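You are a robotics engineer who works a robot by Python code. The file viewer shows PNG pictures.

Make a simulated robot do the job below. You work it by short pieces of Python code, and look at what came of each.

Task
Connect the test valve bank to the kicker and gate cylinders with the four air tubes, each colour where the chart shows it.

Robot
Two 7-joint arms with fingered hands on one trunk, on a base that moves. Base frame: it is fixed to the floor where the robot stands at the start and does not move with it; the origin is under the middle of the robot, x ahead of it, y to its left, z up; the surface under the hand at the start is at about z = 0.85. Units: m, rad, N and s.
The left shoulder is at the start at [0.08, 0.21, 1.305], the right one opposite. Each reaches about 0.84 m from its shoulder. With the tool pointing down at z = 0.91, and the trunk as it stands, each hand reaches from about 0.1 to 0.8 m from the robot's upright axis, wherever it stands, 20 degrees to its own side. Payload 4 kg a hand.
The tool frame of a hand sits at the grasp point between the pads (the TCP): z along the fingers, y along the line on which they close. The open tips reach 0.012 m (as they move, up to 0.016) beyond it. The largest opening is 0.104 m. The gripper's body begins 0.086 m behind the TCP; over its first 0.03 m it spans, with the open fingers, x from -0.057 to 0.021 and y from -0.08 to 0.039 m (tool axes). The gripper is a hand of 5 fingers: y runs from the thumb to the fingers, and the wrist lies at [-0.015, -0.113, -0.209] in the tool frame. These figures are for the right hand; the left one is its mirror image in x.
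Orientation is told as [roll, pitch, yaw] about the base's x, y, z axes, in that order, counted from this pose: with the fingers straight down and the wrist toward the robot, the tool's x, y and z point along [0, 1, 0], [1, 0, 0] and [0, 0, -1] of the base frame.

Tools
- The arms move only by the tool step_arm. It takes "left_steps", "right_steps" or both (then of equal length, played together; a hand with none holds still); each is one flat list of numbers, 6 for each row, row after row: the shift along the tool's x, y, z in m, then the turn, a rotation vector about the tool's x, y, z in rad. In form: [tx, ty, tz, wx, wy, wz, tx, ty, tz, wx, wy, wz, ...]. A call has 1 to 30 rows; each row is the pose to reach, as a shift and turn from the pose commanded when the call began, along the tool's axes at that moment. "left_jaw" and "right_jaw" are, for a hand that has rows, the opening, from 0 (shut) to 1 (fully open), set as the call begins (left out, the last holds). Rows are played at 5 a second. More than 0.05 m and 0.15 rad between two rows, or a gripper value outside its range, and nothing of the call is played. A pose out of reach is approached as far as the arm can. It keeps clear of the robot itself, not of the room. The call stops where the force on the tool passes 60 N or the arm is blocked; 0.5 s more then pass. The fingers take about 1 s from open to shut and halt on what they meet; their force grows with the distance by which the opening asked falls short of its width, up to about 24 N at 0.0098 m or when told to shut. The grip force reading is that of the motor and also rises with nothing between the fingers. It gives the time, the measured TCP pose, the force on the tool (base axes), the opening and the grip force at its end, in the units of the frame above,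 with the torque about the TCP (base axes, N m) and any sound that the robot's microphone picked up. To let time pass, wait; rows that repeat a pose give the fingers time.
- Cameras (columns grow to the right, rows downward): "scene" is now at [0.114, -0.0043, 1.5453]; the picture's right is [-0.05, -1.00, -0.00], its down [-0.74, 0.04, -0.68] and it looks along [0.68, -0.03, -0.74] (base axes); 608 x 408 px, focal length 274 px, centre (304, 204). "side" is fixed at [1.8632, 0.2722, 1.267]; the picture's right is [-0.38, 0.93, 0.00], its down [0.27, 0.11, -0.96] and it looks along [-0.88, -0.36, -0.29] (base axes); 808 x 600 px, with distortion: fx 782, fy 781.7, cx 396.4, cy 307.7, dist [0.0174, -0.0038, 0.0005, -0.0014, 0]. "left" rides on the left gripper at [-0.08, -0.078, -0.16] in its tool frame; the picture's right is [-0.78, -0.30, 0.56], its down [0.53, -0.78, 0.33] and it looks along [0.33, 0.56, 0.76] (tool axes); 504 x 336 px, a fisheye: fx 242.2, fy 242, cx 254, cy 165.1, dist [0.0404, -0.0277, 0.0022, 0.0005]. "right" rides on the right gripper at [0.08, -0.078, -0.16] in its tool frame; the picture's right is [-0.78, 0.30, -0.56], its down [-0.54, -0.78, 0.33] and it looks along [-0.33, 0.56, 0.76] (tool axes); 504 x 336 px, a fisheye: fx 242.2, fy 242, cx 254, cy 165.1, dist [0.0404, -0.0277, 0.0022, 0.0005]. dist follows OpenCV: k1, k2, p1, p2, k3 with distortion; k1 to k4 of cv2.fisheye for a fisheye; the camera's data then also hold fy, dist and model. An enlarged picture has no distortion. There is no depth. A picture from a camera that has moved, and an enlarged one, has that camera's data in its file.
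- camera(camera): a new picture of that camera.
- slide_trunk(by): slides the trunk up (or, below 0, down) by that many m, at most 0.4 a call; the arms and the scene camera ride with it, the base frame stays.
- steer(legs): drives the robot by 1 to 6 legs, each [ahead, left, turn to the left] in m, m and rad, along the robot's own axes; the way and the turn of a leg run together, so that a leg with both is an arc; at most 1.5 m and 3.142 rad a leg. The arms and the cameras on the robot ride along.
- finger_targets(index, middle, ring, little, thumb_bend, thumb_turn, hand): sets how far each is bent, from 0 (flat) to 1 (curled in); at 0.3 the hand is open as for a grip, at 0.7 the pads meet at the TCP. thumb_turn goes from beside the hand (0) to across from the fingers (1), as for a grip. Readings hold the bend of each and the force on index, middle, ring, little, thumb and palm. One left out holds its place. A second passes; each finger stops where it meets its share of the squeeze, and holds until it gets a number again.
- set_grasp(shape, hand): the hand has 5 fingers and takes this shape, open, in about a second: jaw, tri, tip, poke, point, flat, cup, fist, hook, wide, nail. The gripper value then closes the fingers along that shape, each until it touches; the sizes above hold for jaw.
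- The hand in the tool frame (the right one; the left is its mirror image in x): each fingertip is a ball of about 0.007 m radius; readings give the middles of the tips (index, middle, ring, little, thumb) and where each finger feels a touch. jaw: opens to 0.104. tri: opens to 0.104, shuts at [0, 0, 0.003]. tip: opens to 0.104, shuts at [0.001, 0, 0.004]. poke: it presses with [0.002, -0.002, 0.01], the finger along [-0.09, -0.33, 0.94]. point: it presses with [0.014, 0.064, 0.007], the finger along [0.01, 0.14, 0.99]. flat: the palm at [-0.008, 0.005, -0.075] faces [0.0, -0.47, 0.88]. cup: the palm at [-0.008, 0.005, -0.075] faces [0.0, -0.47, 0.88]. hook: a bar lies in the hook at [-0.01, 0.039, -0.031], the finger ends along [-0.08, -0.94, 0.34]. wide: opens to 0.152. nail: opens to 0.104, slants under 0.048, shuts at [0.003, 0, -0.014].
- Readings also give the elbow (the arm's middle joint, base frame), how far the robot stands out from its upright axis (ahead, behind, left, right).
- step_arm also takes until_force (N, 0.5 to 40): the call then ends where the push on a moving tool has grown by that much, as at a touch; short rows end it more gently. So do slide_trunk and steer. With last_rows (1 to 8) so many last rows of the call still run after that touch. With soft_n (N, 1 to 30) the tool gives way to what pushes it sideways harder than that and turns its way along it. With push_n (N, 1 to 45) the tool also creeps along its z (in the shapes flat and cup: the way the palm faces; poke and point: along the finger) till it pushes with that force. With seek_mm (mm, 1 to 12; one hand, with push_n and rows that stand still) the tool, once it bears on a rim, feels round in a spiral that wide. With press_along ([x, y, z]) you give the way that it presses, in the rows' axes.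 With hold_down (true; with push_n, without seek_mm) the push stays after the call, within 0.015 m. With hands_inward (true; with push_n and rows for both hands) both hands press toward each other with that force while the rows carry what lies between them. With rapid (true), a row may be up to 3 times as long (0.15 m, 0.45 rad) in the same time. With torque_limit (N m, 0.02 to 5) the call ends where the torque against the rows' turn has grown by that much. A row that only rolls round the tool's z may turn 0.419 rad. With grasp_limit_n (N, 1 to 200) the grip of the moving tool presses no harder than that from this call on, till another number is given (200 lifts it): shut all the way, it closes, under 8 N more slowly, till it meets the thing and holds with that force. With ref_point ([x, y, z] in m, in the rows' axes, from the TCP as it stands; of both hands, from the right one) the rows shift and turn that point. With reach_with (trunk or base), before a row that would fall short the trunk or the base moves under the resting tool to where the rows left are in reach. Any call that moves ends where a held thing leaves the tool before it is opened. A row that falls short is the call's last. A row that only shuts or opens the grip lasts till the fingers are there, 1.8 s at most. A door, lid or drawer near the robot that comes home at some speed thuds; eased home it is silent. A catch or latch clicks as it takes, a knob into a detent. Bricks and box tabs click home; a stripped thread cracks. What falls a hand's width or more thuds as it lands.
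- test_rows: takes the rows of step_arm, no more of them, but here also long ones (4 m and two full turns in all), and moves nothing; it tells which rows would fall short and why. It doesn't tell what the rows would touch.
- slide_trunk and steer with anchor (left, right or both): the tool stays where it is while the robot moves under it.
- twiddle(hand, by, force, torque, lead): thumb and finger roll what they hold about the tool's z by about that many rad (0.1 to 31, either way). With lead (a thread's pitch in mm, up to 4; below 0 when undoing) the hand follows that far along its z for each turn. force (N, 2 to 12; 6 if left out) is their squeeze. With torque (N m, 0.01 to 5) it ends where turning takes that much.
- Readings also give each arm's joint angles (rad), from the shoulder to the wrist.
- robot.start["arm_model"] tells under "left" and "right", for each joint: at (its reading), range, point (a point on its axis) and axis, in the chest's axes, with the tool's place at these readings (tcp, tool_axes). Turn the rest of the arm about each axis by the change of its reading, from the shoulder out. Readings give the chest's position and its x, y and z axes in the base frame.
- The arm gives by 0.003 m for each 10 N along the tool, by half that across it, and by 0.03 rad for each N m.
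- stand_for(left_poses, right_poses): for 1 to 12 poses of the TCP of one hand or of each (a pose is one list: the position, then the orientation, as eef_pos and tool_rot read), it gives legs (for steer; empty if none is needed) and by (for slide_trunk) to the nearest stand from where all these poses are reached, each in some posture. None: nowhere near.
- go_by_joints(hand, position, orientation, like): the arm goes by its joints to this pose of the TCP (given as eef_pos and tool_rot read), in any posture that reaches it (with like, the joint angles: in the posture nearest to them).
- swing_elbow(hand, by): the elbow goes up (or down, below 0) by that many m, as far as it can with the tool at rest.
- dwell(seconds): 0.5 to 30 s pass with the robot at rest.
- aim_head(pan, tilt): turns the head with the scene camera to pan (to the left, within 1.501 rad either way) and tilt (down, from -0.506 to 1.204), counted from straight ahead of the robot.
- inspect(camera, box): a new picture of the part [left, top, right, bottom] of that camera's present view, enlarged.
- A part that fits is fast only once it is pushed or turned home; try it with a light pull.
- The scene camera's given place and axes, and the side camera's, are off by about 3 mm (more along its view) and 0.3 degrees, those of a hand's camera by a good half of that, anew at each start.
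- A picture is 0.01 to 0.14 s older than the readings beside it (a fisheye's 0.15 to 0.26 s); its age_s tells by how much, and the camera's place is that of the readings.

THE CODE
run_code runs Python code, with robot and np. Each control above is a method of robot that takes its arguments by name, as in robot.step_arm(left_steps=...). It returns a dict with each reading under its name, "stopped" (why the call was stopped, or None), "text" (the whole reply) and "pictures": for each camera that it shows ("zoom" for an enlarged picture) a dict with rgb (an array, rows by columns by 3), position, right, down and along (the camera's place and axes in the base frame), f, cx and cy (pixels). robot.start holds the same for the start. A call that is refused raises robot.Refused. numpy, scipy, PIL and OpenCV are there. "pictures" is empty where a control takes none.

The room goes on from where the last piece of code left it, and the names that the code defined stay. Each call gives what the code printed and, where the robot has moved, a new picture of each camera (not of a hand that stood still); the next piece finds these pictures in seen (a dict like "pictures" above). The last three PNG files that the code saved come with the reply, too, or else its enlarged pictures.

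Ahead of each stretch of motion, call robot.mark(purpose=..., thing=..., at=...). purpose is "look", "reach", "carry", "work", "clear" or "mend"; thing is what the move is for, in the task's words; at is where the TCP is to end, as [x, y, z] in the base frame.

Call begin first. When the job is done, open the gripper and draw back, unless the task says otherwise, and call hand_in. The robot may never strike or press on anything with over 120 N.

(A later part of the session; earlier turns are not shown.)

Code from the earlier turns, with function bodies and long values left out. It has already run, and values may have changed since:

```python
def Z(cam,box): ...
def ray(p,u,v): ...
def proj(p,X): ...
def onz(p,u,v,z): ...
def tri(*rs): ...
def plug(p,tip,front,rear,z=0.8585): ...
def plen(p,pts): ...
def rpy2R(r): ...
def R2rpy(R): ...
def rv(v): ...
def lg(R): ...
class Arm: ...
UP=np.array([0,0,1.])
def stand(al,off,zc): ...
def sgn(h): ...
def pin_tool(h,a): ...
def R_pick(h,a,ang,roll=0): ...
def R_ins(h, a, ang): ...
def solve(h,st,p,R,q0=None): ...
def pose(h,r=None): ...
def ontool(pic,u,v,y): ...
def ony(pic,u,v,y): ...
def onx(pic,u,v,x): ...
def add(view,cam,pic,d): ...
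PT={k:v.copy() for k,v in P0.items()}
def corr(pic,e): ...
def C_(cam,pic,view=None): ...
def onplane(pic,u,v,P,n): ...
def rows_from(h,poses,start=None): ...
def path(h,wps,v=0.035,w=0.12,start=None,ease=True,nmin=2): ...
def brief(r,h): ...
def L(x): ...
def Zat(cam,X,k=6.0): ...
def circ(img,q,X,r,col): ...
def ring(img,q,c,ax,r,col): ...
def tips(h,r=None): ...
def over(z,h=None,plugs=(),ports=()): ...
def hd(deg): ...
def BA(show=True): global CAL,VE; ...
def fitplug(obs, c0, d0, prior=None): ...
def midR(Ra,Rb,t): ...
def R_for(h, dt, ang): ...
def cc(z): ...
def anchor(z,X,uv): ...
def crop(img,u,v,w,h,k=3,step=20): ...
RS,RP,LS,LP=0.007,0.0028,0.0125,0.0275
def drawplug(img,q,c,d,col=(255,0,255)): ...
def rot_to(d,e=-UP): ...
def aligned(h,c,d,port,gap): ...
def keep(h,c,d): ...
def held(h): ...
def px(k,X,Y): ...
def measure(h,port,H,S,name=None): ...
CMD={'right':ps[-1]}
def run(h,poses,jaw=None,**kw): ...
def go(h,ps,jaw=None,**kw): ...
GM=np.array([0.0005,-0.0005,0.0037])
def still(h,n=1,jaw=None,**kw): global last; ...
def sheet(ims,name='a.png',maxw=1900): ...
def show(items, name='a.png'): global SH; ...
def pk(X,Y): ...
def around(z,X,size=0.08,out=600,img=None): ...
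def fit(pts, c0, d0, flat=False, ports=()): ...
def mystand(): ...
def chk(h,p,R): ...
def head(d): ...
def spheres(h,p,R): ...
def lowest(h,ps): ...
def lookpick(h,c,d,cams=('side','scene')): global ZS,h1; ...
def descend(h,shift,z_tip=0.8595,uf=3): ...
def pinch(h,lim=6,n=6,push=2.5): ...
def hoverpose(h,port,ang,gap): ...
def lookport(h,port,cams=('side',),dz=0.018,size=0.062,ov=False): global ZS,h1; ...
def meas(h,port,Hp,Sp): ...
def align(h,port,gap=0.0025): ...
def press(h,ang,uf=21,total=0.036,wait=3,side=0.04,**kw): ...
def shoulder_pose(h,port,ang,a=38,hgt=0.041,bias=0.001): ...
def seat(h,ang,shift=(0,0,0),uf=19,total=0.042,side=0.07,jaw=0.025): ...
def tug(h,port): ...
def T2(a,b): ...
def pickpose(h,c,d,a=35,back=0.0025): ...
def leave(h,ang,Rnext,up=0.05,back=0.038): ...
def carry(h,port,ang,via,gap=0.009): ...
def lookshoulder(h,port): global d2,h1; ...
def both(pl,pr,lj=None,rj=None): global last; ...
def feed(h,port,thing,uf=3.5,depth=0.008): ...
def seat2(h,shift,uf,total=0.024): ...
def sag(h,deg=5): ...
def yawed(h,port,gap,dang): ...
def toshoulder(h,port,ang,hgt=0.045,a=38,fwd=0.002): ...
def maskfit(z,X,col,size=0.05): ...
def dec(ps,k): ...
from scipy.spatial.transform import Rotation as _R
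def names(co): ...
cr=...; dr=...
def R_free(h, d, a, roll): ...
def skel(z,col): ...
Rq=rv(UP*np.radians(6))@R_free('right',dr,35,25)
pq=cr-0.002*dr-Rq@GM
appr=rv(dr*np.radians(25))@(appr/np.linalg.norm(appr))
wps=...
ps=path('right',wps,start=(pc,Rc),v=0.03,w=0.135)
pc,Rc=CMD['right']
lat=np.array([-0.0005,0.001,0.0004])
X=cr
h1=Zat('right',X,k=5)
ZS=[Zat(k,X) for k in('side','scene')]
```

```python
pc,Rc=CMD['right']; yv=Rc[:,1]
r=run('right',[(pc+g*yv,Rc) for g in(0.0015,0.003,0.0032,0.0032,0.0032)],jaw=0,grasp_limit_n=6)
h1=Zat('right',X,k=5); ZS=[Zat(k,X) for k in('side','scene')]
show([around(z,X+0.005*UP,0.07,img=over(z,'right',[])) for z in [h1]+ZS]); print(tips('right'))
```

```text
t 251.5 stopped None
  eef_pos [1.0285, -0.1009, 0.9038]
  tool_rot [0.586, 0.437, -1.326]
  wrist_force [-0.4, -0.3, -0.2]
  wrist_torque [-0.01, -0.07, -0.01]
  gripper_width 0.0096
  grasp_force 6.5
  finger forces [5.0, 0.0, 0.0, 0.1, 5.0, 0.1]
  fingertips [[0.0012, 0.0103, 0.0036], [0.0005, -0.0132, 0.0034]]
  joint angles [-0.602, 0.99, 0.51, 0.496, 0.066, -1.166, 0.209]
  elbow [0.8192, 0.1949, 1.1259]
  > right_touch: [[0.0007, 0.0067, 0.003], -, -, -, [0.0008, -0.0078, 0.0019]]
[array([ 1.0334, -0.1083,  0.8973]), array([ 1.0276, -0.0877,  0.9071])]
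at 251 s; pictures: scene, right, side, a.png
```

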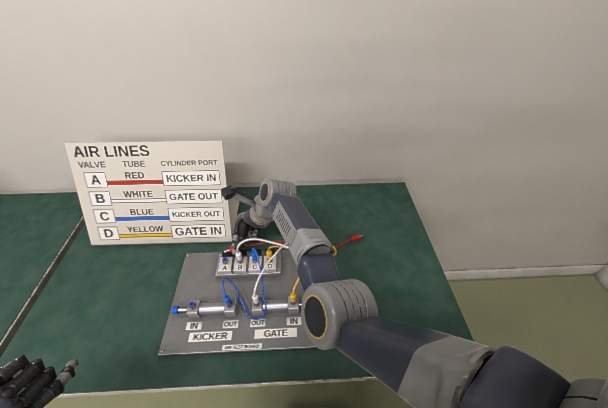

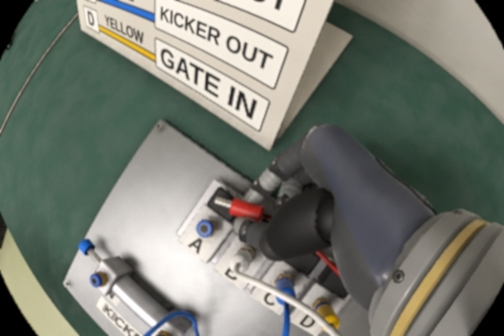

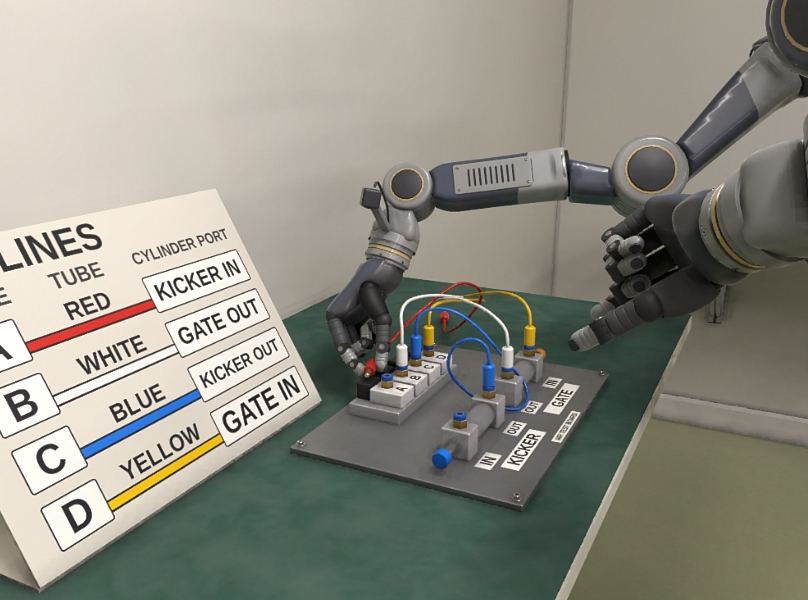

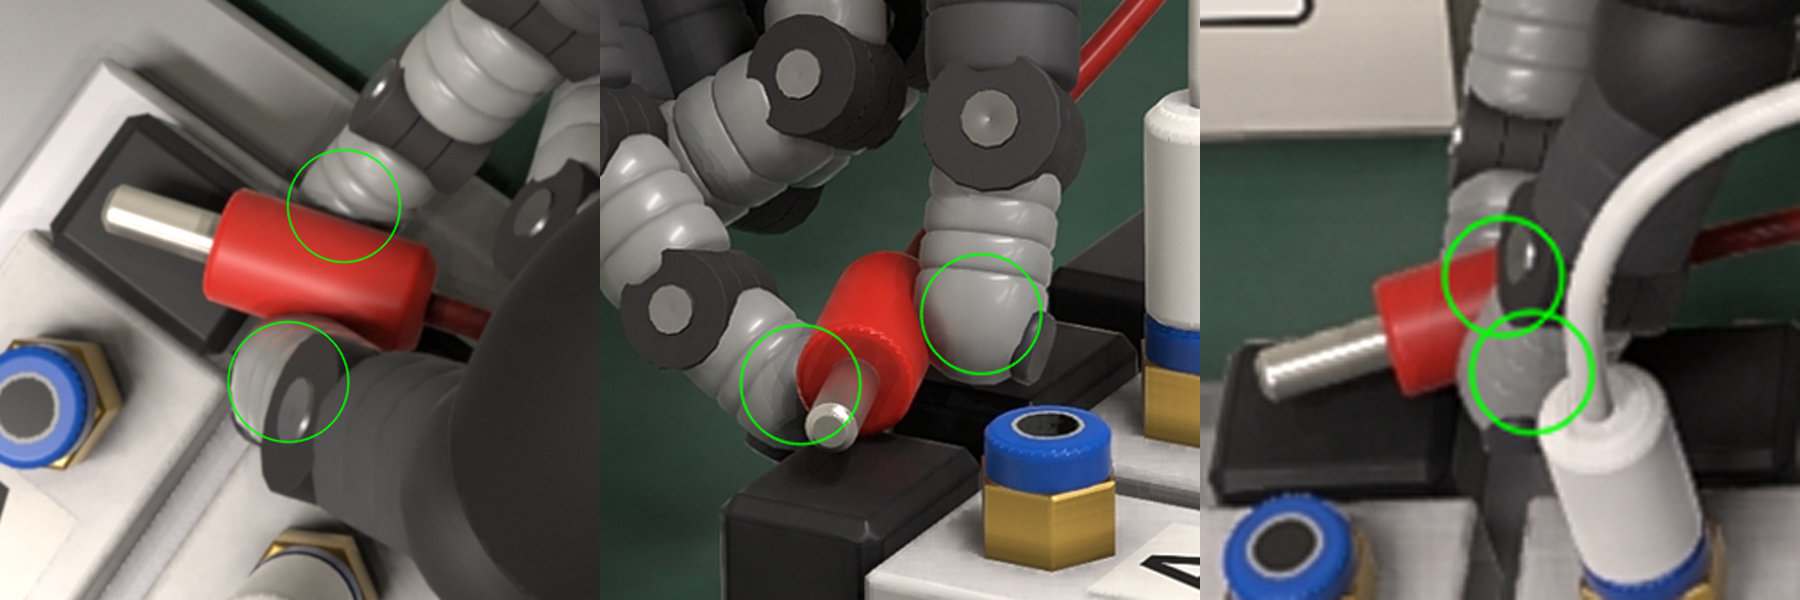

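```python
c,d=fit([(LP,112,207),(LS,222,243),(-LS,427,300),(LP,829,426),(LS,857,381),(LP,1267,377),(LS,1392,340)],cr,dr)
keep('right',c,d); sag('right',3)
pc,Rc=CMD['right']; hov,Ri=hoverpose('right','A',75,0.009)
wps=[(pc-0.033*appr+np.array([0.004,0,0]),Rc),(np.array([1.075,-0.112,0.972]),midR(Rc,Ri,0.28)),(np.array([1.097,-0.088,0.988]),midR(Rc,Ri,0.66)),(hov+np.array([0.012,-0.002,0.026]),midR(Rc,Ri,0.95)),(hov,Ri)]
ps=[(pc-0.004*appr,Rc)]+path('right',wps,start=(pc-0.004*appr,Rc),v=0.028,w=0.135); print(len(ps)); lowest('right',ps[6:])
for p_,R_ in ps[::2]: print(p_.round(3),{k:v[0].round(2).tolist() for k,v in spheres('right',p_,R_).items() if k in('cam','litpip','thumb','wr')})
print(robot.test_rows(right_steps=rows_from('right',ps,CMD['right']))['text'])
```

```text
c [ 1.0314 -0.1002  0.9028] d [0.9685 0.2476 0.0282] heading 14.3 pitch 1.6 res mm [-1.  -0.  -0.2 -0.2 -1.  -0.   0.1  0.1 -0.6  0.   0.8 -0.1  1.3 -0.3]
in tool (array([0.002 , 0.0005, 0.0024]), array([ 0.8457, -0.0169,  0.5334])) 32.2
expected a 29.2
20
lowest {'cam': [1.021, 0.14, 0.924], 'litpip': [1.035, -0.16, 0.994], 'ringpip': [1.083, -0.061, 0.984], 'side': [1.067, -0.01, 1.004], 'thumb': [1.03, 0.001, 0.952], 'wr': [1.024, 0.06, 0.984], 'wrist': [0.988, 0.132, 1.009]}
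[ 1.027 -0.102  0.909] {'cam': [1.01, -0.11, 1.12], 'litpip': [0.97, -0.14, 0.91], 'thumb': [0.99, -0.1, 0.98], 'wr': [0.94, -0.12, 1.03]}
[ 1.037 -0.114  0.94 ] {'cam': [1.02, -0.12, 1.15], 'litpip': [0.98, -0.16, 0.94], 'thumb': [1.0, -0.11, 1.01], 'wr': [0.95, -0.13, 1.07]}
[ 1.057 -0.114  0.96 ] {'cam': [1.06, -0.08, 1.17], 'litpip': [1.01, -0.16, 0.98], 'thumb': [1.03, -0.1, 1.03], 'wr': [0.99, -0.11, 1.1]}
[ 1.074 -0.112  0.971] {'cam': [1.1, -0.04, 1.17], 'litpip': [1.03, -0.16, 1.0], 'thumb': [1.05, -0.09, 1.04], 'wr': [1.02, -0.09, 1.11]}
[ 1.084 -0.108  0.979] {'cam': [1.12, 0.0, 1.15], 'litpip': [1.06, -0.15, 1.02], 'thumb': [1.07, -0.07, 1.05], 'wr': [1.04, -0.07, 1.12]}
[ 1.093 -0.099  0.985] {'cam': [1.13, 0.05, 1.13], 'litpip': [1.08, -0.14, 1.04], 'thumb': [1.08, -0.05, 1.05], 'wr': [1.06, -0.04, 1.12]}
[ 1.097 -0.089  0.988] {'cam': [1.12, 0.08, 1.1], 'litpip': [1.09, -0.12, 1.05], 'thumb': [1.08, -0.04, 1.04], 'wr': [1.07, -0.01, 1.12]}
[ 1.091 -0.081  0.986] {'cam': [1.1, 0.11, 1.06], 'litpip': [1.1, -0.1, 1.05], 'thumb': [1.08, -0.02, 1.03], 'wr': [1.07, 0.02, 1.1]}
[ 1.075 -0.072  0.978] {'cam': [1.07, 0.13, 1.02], 'litpip': [1.09, -0.08, 1.05], 'thumb': [1.06, -0.01, 1.01], 'wr': [1.05, 0.04, 1.08]}
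[ 1.058 -0.068  0.956] {'cam': [1.03, 0.14, 0.97], 'litpip': [1.08, -0.06, 1.02], 'thumb': [1.03, -0.0, 0.98], 'wr': [1.03, 0.06, 1.04]}
every row is in reach
right fingertips at the last pose, as now bent (base frame): [[1.064, -0.072, 0.941], [1.06, -0.025, 0.976], [1.057, -0.026, 0.995], [1.056, -0.024, 1.007], [1.042, -0.066, 0.942]]
at 251 s; pictures: scene, side
```

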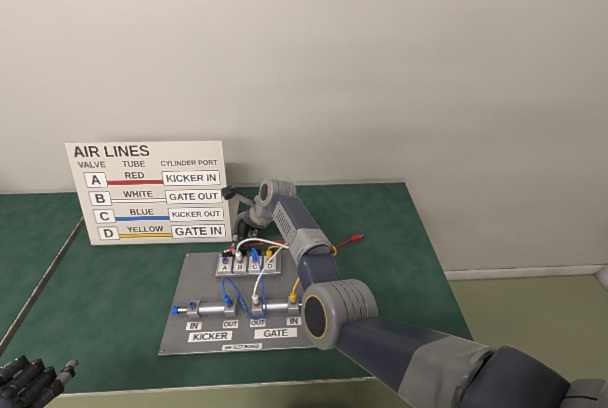

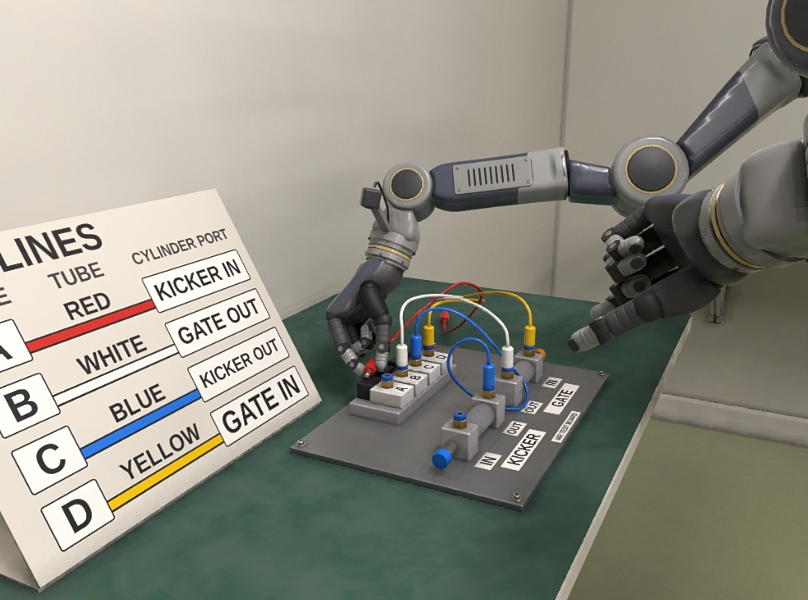

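```python
keep('right',c,d)
hov,Ri=hoverpose('right','A',72,0.008)
wps=[(pc-0.033*appr+np.array([0.004,0,0]),Rc),(np.array([1.075,-0.112,0.972]),midR(Rc,Ri,0.28)),(np.array([1.097,-0.088,0.988]),midR(Rc,Ri,0.66)),(hov+np.array([0.012,-0.002,0.026]),midR(Rc,Ri,0.95)),(hov,Ri)]
ps=[(pc-0.004*appr,Rc)]+path('right',wps,start=(pc-0.004*appr,Rc),v=0.028,w=0.135)
robot.mark(purpose="carry",thing="red tube",at=L(hov))
r=go('right',ps,jaw=0,grasp_limit_n=6)
lookport('right','A',dz=0.022,size=0.07)
```

```text
in tool (array([0.002 , 0.0005, 0.0024]), array([ 0.8457, -0.0169,  0.5334])) 32.2
t 255.9 stopped None
  eef_pos [1.0548, -0.0663, 0.9431]
  tool_rot [-1.004, -0.016, -0.312]
  wrist_force [-0.2, 0.0, 0.7]
  wrist_torque [-0.03, -0.02, -0.04]
  gripper_width 0.009
  grasp_force 6.5
  finger forces [4.9, 0.1, 0.0, 0.0, 5.1, 0.1]
  fingertips [[0.0012, 0.0103, 0.0036], [-0.0004, -0.0124, 0.0029]]
  joint angles [-0.822, 0.428, -0.171, 1.222, -0.649, -0.684, -0.384]
  elbow [0.76, 0.3154, 1.0255]
  > right_touch: [[0.0007, 0.007, 0.0024], -, -, -, [0.001, -0.0076, 0.0014]]
at 256 s; pictures: scene, right, side, a.png
```

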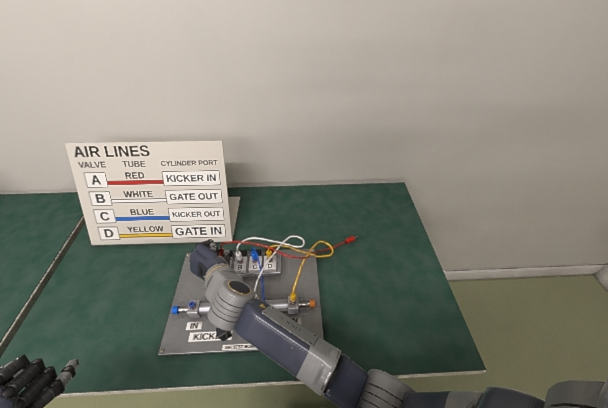

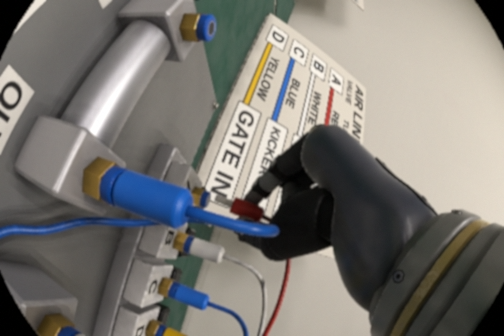

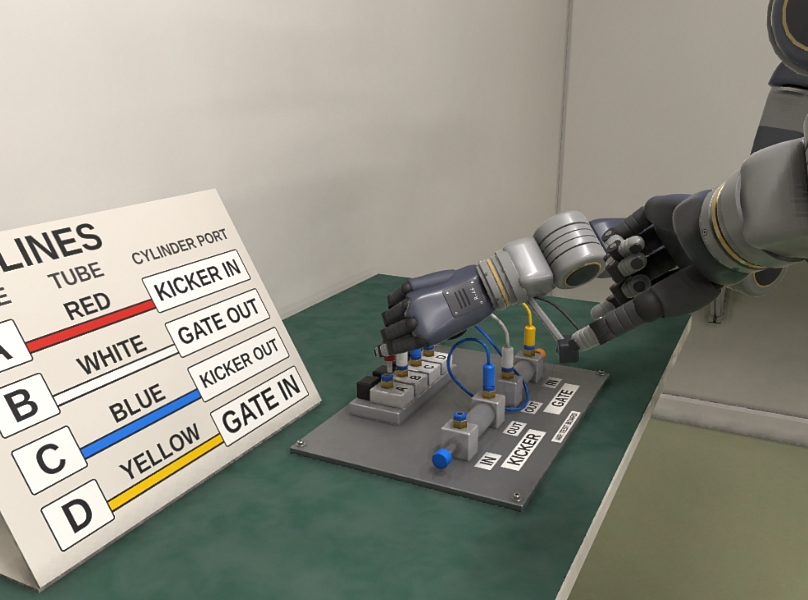

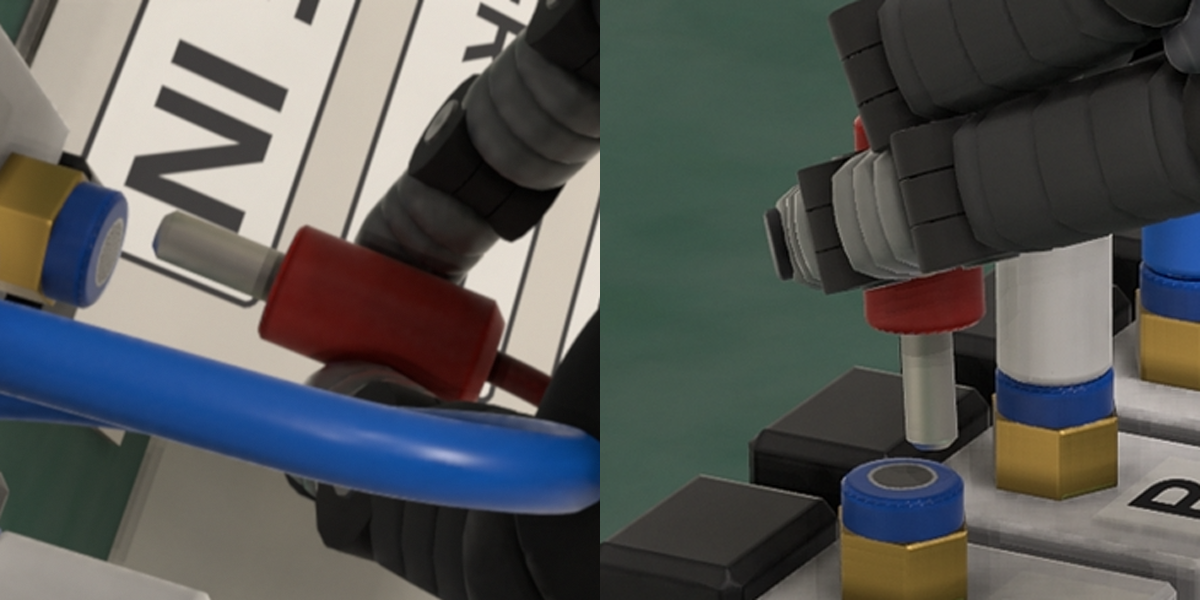

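```python
c,d=meas('right','A',[(109,251),(163,234),(280,281),(490,366)],[(902,476),(932,441),(925,316),None])
robot.mark(purpose="carry",thing="red tube",at=L(aligned('right',c,d,'A',0.003)[0]))
r=align('right','A',0.003)
lookport('right','A',dz=0.02,size=0.062)
```

```text
anchor right [-12.3   7.3]
anchor side [-0.3 -0.4]
c [ 1.0545 -0.0653  0.9398] d [ 0.089   0.0797 -0.9928] heading 41.9 pitch -83.1 res mm [-0.1 -0.1  0.3  0.1 -0.5 -0.2 -0.1 -0.2  0.1 -0.2]
tip-port mm [3.2 5.1 6.6] tilt 6.9
in tool (array([ 0.0032, -0.0007,  0.0011]), array([0.8937, 0.0443, 0.4465])) 26.5
t 257.2 stopped None
  eef_pos [1.0538, -0.0699, 0.9397]
  tool_rot [-1.108, 0.047, -0.314]
  wrist_force [0.2, 0.0, -0.5]
  wrist_torque [-0.03, -0.01, 0.0]
  gripper_width 0.009
  grasp_force 6.1
  finger forces [4.9, 0.0, 0.0, 0.0, 5.1, 0.0]
  fingertips [[0.0012, 0.0103, 0.0036], [-0.0004, -0.0124, 0.0029]]
  joint angles [-0.841, 0.435, -0.19, 1.166, -0.806, -0.688, -0.323]
  elbow [0.7649, 0.3163, 1.0261]
  > right_touch: [[0.0009, 0.0069, 0.0026], -, -, -, [0.0012, -0.0071, 0.0022]]
at 257 s; pictures: scene, right, side, a.png
```

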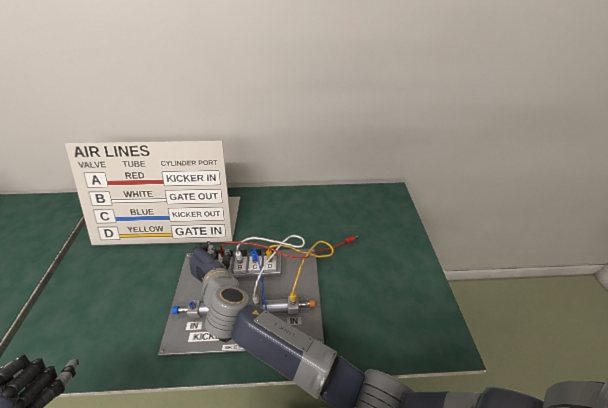

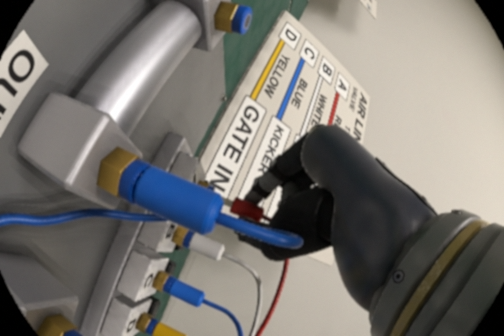

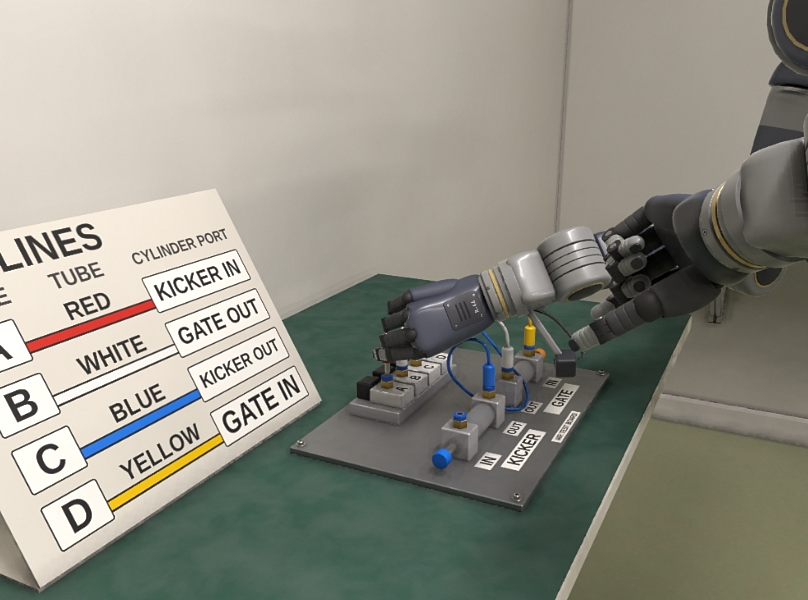

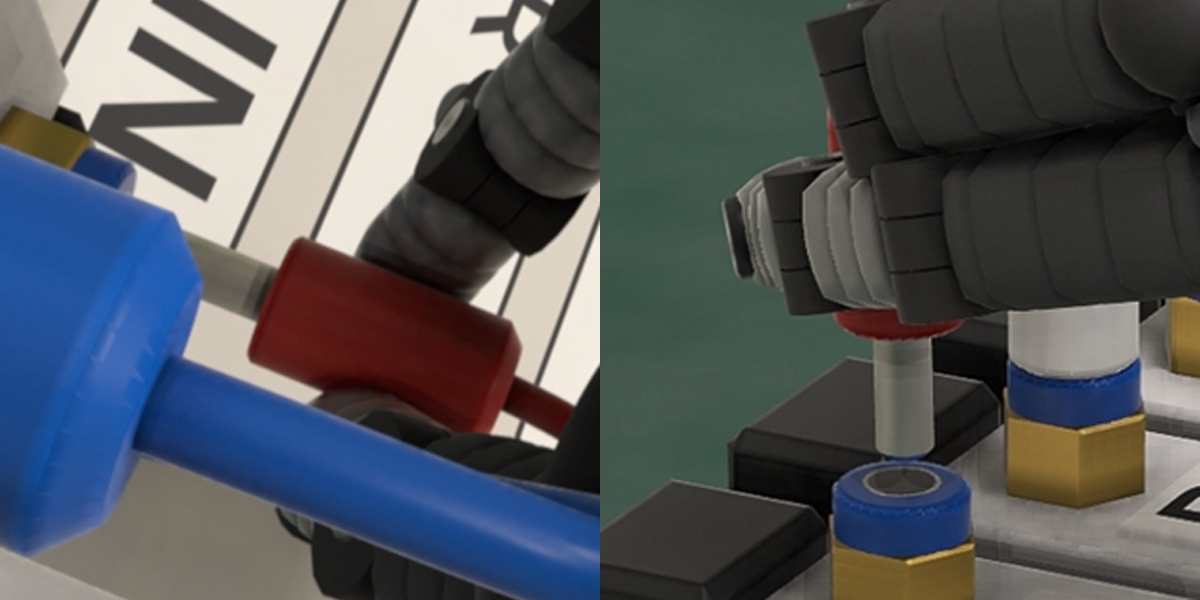

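```python
pc,Rc=CMD['right']
robot.mark(purpose="work",thing="red tube",at=L(pc-0.009*UP))
r=run('right',[(pc-g*UP,Rc) for g in (0.001,0.0025,0.005,0.007,0.009,0.011,0.013)],until_force=4.5)
print('went',pc[2]-pose('right')[0][2])
lookport('right','A',cams=('side','left'),dz=0.02,size=0.062)
```

```text
t 259.6 stopped stopped in row 7 (right hand): the force on the tool changed by as much as was asked; the commanded pose now lies on the row's line, as far along as the tool got
  eef_pos [1.0533, -0.0682, 0.9302]
  tool_rot [-1.108, 0.047, -0.314]
  wrist_force [0.8, -0.2, 1.3]
  wrist_torque [-0.01, 0.0, 0.04]
  gripper_width 0.0087
  grasp_force 6.2
  finger forces [6.0, 0.0, 0.0, 0.0, 5.2, 0.1]
  fingertips [[0.0012, 0.0103, 0.0036], [-0.0004, -0.0124, 0.0029]]
  joint angles [-0.843, 0.435, -0.192, 1.134, -0.836, -0.667, -0.284]
  elbow [0.7649, 0.3163, 1.0261]
  > right_touch: [[0.0014, 0.0059, 0.0026], -, -, -, [0.0001, -0.0074, 0.0015]]
went 0.00952743421004365
at 260 s; pictures: scene, right, side, a.png
```

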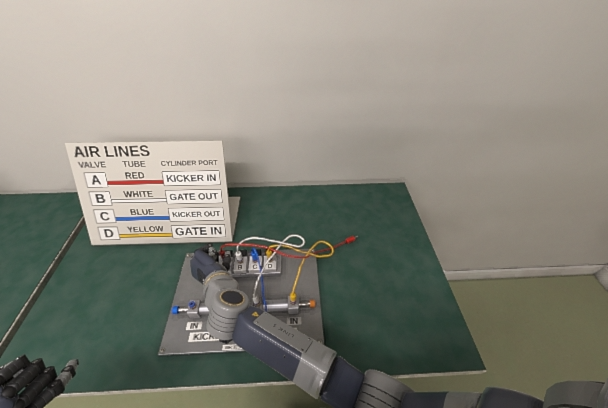

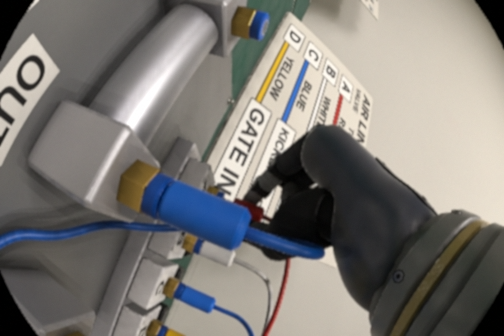

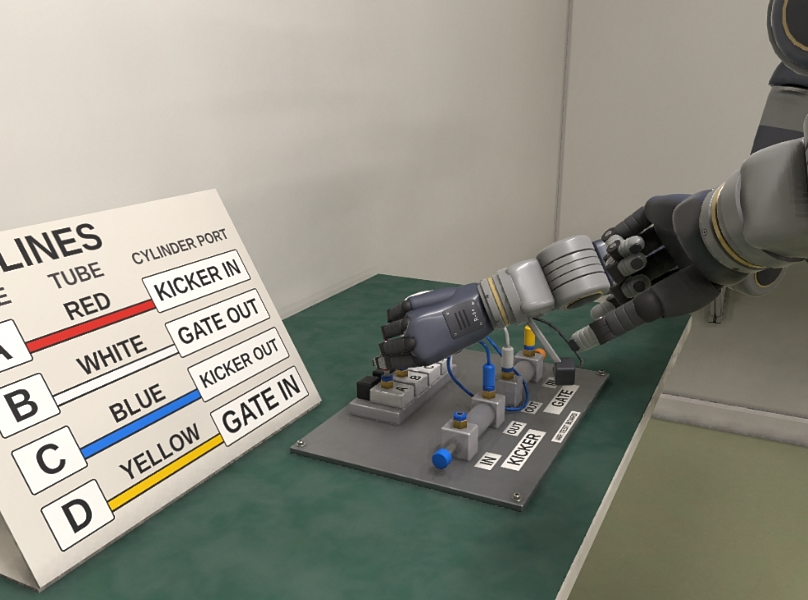

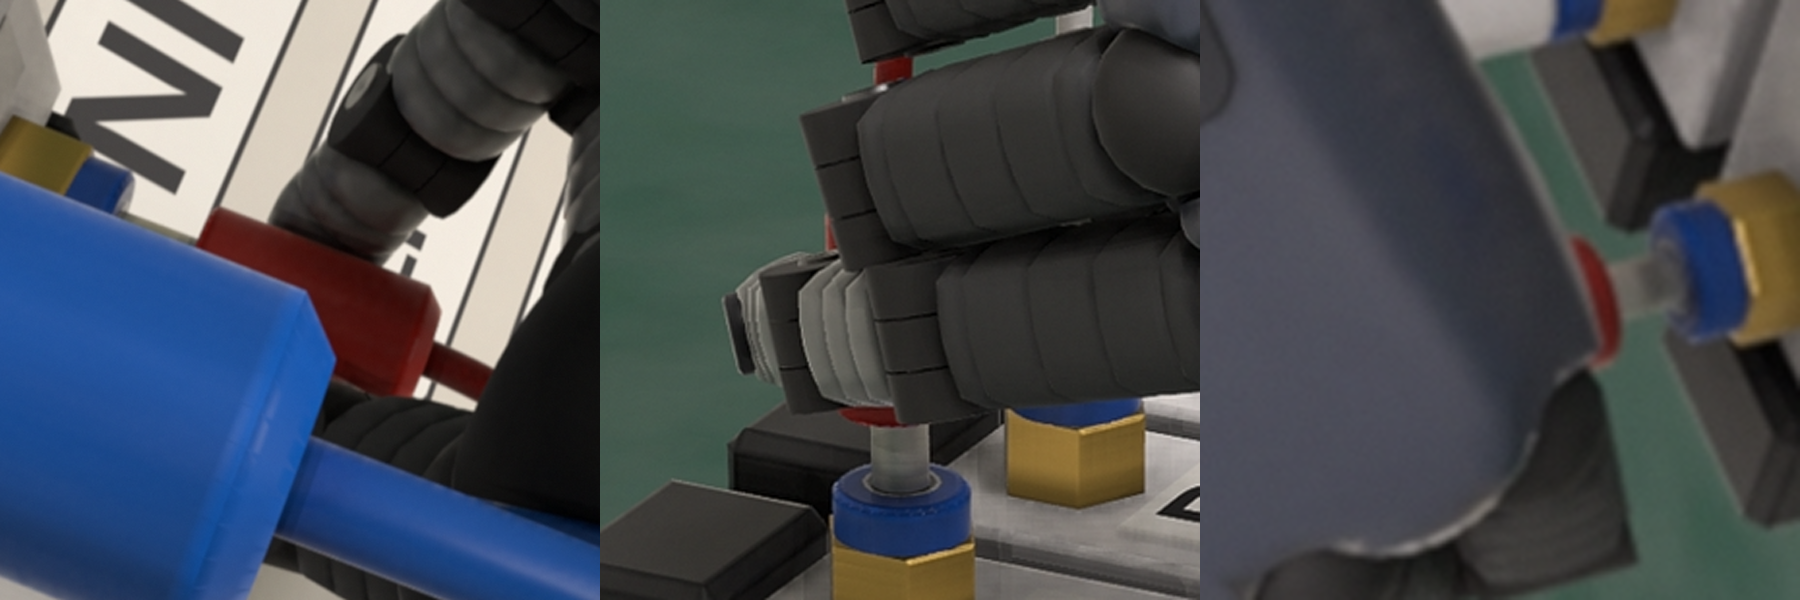

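```python
pm,Rm=pose('right'); pt,Rt=shoulder_pose('right','A',72,a=38,hgt=0.045)
dd=np.degrees(_R.from_matrix(Rm.T@Rt).as_rotvec()); print(dd.round(1)); assert np.linalg.norm(dd)<20
robot.mark(purpose="work",thing="red tube",at=L(pt))
r=toshoulder('right','A',72,hgt=0.045)
lookshoulder('right','A')
```

```text
[-1.4 11.5  2.3]
t 261.8 stopped None
  eef_pos [1.054, -0.0689, 0.9542]
  tool_rot [-0.906, -0.005, -0.316]
  wrist_force [0.2, 1.0, -0.1]
  wrist_torque [0.01, -0.03, 0.0]
  gripper_width 0.0162
  grasp_force 0.0
  finger forces [0.0, 0.0, 0.0, 0.0, 0.1, 0.0]
  fingertips [[-0.0003, 0.0169, 0.0042], [0.0002, -0.017, 0.0036]]
  joint angles [-0.798, 0.475, -0.162, 1.255, -0.454, -0.773, -0.517]
  elbow [0.7683, 0.3042, 1.03]
mid-port [-0.0007 -0.0036  0.046 ]
at 262 s; pictures: scene, right, side, a.png
```

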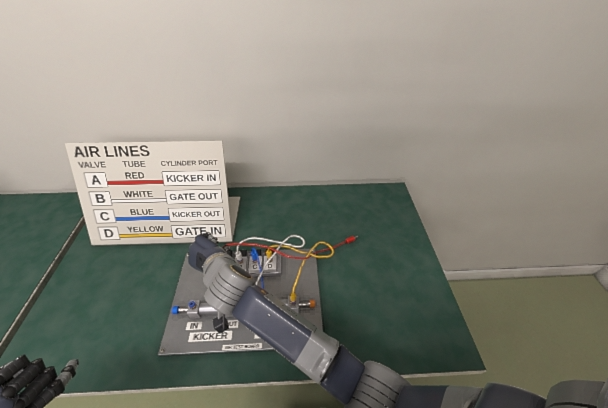

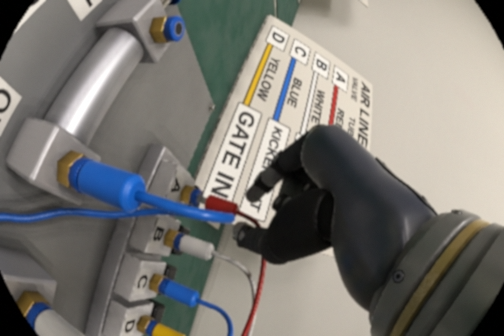

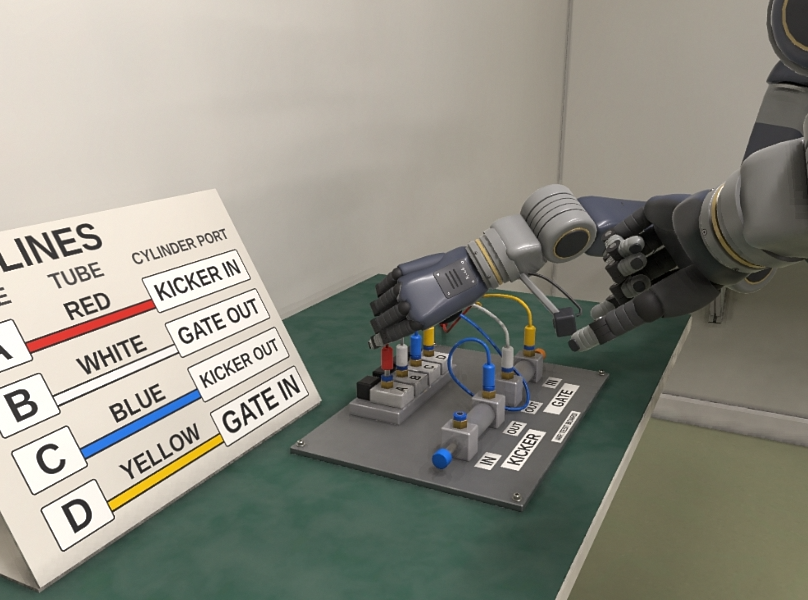

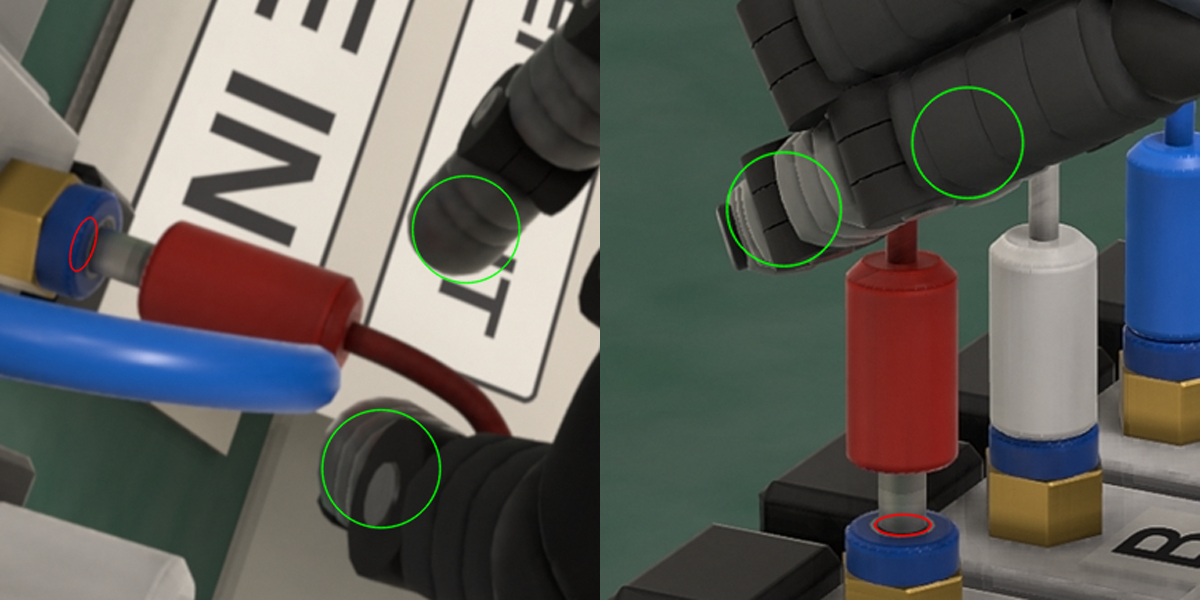

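```python
robot.mark(purpose="work",thing="red tube",at=L(PT['A']+0.03*UP))
r=seat('right',72,shift=(0.0003,0.0012,0),total=0.042,side=0.04,jaw=0.02)
print(r.get('heard'))
lookshoulder('right','A')
```

```text
t 265.3 stopped None
  eef_pos [1.0556, -0.0662, 0.9151]
  tool_rot [-0.91, -0.006, -0.313]
  wrist_force [0.3, -1.8, 3.4]
  wrist_torque [-0.03, -0.02, 0.0]
  gripper_width 0.0007
  grasp_force 0.6
  finger forces [4.9, 0.0, 0.0, 0.0, 3.2, 0.0]
  fingertips [[0.0011, 0.0108, 0.0058], [-0.0017, -0.0133, 0.0044]]
  joint angles [-0.805, 0.445, -0.161, 1.157, -0.541, -0.665, -0.414]
  elbow [0.7632, 0.311, 1.0241]
  > right_touch: [[0.0012, 0.0066, 0.0056], -, -, -, [-0.0024, -0.0074, 0.0027]]
SOUND heard snap
went 0.0391
snap
mid-port [-0.0006 -0.0016  0.0063]
at 265 s; pictures: scene, right, side, a.png
```

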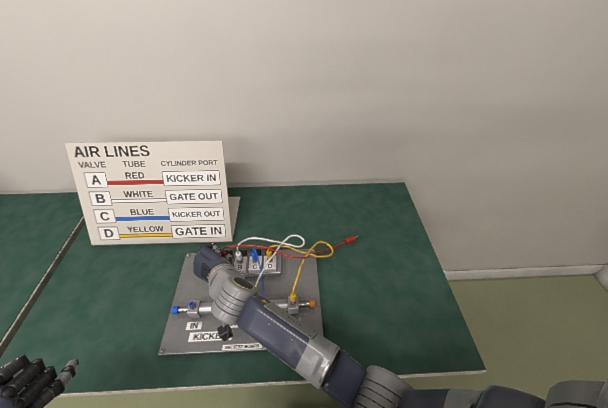

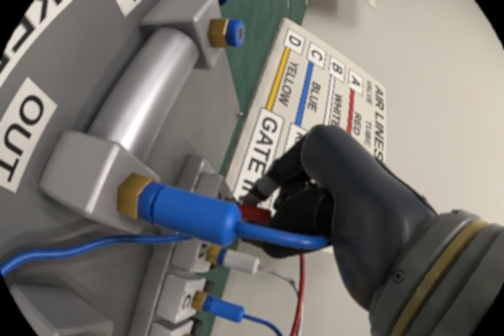

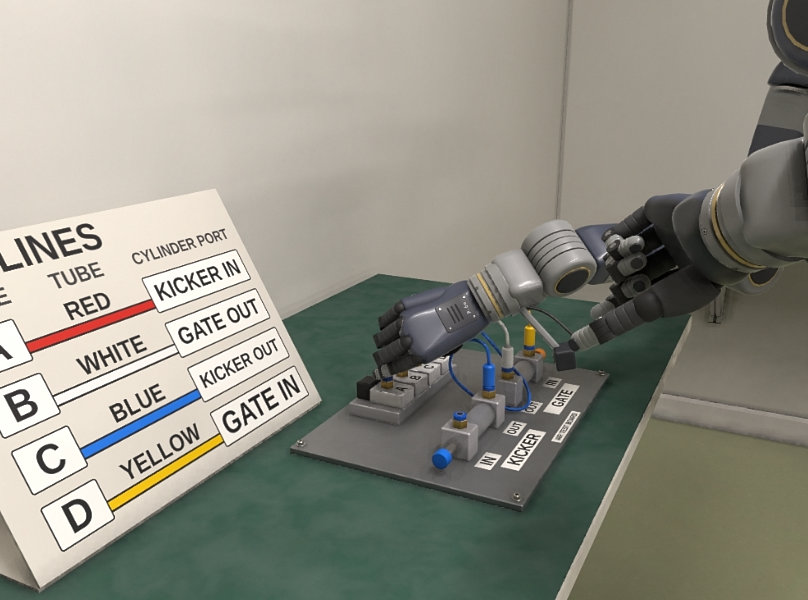

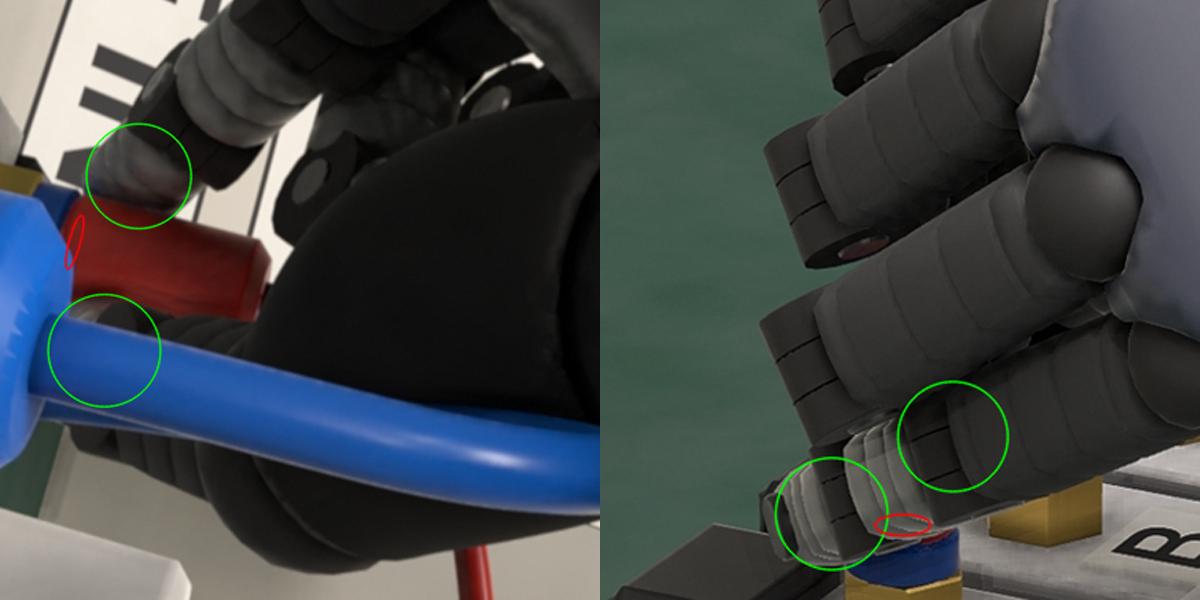

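```python
pc,Rc=CMD['right']
robot.mark(purpose="work",thing="red tube",at=L(pc+0.008*UP))
r=run('right',[(pc+g*UP,Rc) for g in(0.001,0.003,0.005,0.007,0.008)],jaw=0,grasp_limit_n=10)
lookport('right','A',cams=('side','left'),dz=0.015,size=0.062)
```

```text
t 266.8 stopped None
  eef_pos [1.0541, -0.0675, 0.9157]
  tool_rot [-0.902, -0.003, -0.315]
  wrist_force [1.8, -2.3, 0.2]
  wrist_torque [-0.02, -0.03, 0.02]
  gripper_width 0.0
  grasp_force 9.9
  finger forces [13.7, 0.0, 0.1, 0.0, 11.9, 0.0]
  fingertips [[0.0011, 0.0108, 0.0058], [-0.0011, -0.0117, 0.0035]]
  joint angles [-0.799, 0.443, -0.162, 1.173, -0.52, -0.679, -0.431]
  elbow [0.7632, 0.311, 1.0241]
  > right_touch: [[0.001, 0.0064, 0.0054], -, -, -, [-0.0001, -0.0069, 0.0028]]
at 267 s; pictures: scene, side, a.png
```

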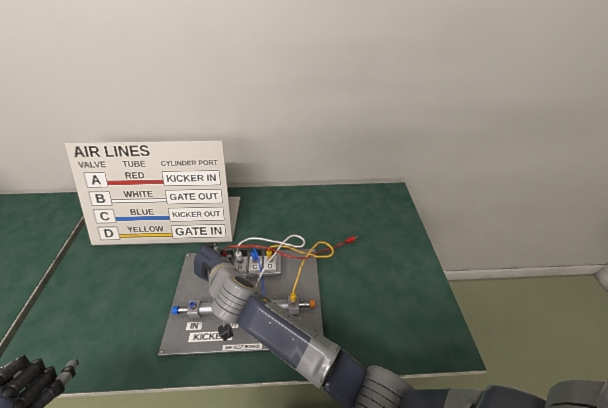

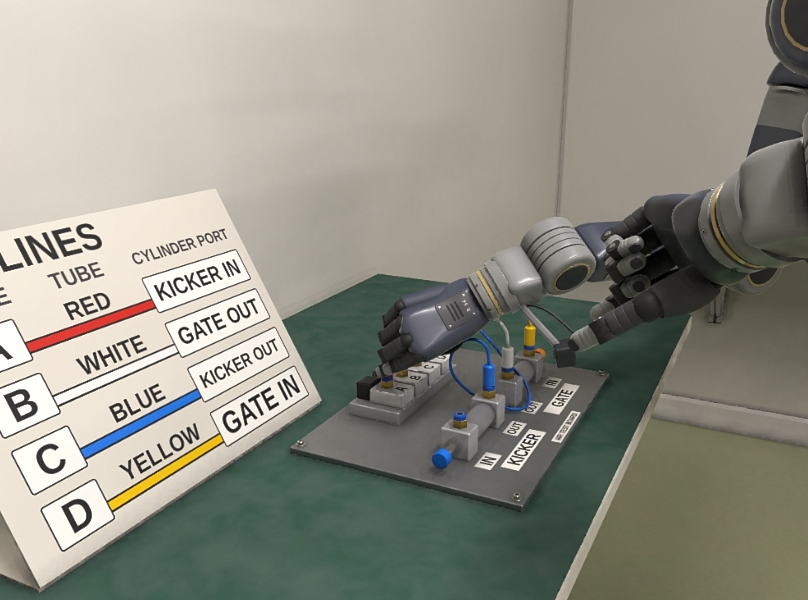

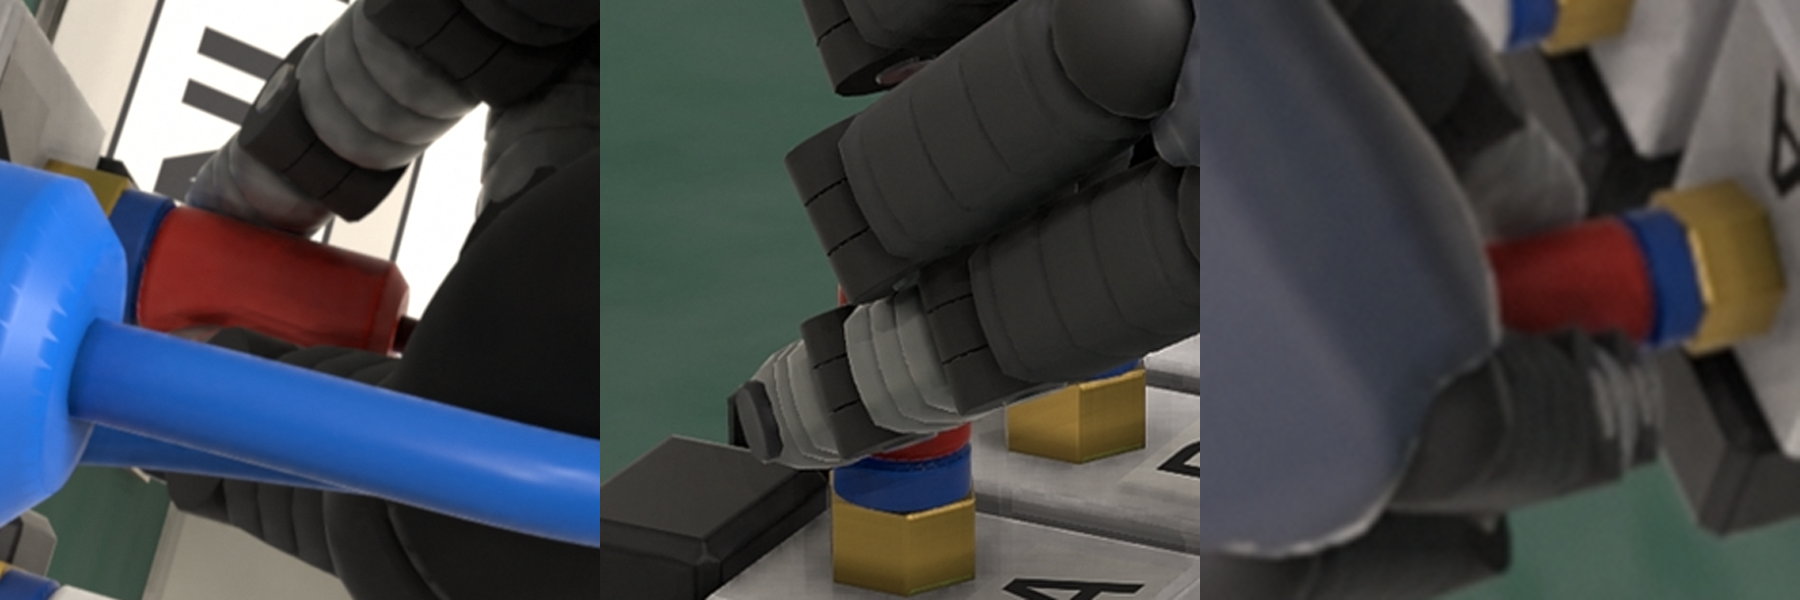

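```python
r=robot.dwell(seconds=0.5); last=r; brief(r,'right'); print(r['text'][:1500]); print(CMD['right'][0])
```

```text
t 267.3 stopped None
  eef_pos [1.0541, -0.0675, 0.9157]
  tool_rot [-0.902, -0.003, -0.315]
  wrist_force [1.4, -1.8, 0.4]
  wrist_torque [0.0, -0.02, 0.0]
  gripper_width 0.0
  grasp_force 10.3
  finger forces [13.7, 0.0, 0.0, 0.0, 11.7, 0.0]
  fingertips [[0.0011, 0.0108, 0.0058], [-0.0011, -0.0117, 0.0035]]
  joint angles [-0.799, 0.445, -0.162, 1.171, -0.52, -0.681, -0.431]
  elbow [0.7632, 0.311, 1.0241]
  > right_touch: [[0.001, 0.0067, 0.005], -, -, -, [0.0003, -0.007, 0.003]]
t: 267.3
left_eef_pos: [1.272, 0.1964, 1.0714]
left_tool_rot: [0.906, 0.006, 3.106]
left_wrist_force: [0.1, -0.9, 1.2]
left_mean force: [-0.2, -0.11, 0.0]
left_wrist_torque: [-0.01, 0.0, 0.05]
left_gripper_width: 0.0602
left_grasp_force: 0.1
left_shape: tip
left_bend: [0.46, 0.93, 0.95, 0.96, 0.47, 1.0]
left_finger forces: [0.1, 0.0, 0.1, 0.0, 0.0, 0.1]
left_fingertips: [[-0.0001, 0.0384, 0.0043], [0.009, -0.0036, -0.047], [0.0245, -0.0075, -0.0548], [0.0358, -0.0092, -0.0605], [-0.0009, -0.0397, 0.0028]]
left_joint angles: [-0.442, -0.925, 1.597, 1.997, 2.03, -1.651, -2.442]
left_elbow: [1.2116, 0.5782, 1.1268]
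right_eef_pos: [1.0541, -0.0675, 0.9157]
right_tool_rot: [-0.902, -0.003, -0.315]
right_wrist_force: [1.4, -1.8, 0.4]
right_mean force: [1.96, -2.32, -0.3]
right_wrist_torque: [0.0, -0.02, 0.0]
right_gripper_width: 0.0
right_grasp_force: 10.3
right_shape: tip
right_bend: [0.63, 1.0, 1.0, 1.0, 0.69, 1.0]
right_finger forces: [13.7, 0.0, 0.0, 0.0, 11.7, 0.0]
right_fingertips: [[0.0011, 0.0108, 0.0058], [-0.0097, -0.0026, -0.0592], [-0.0246, -0.0052, -0.0644], [-0.037, -0.0066, -0.0701], [-0.0011, -0.0117, 0.0035]]
right_touch: [[0.001, 0.0067, 0.005], -, -, -, [0.0003, -0.007, 0.003]]
right_joint angles: [-0.799, 0.445, -0.162, 1.171, -0.52, -0.681, -0.431]
right_elbow: [0.7632, 0.311, 1.0241]
trunk travel left (down, up): [-0.681, 0.159]
robot x, y, heading: [0.9054, 0.4585, -1.659]
stands out: [0.529, 0.27, 0.55, 0.299]
chest position: [0.9103, 0.4552, 1.3057]
chest a
[ 1.0535 -0.0667  0.9212]
at 267 s; pictures: scene, side
```

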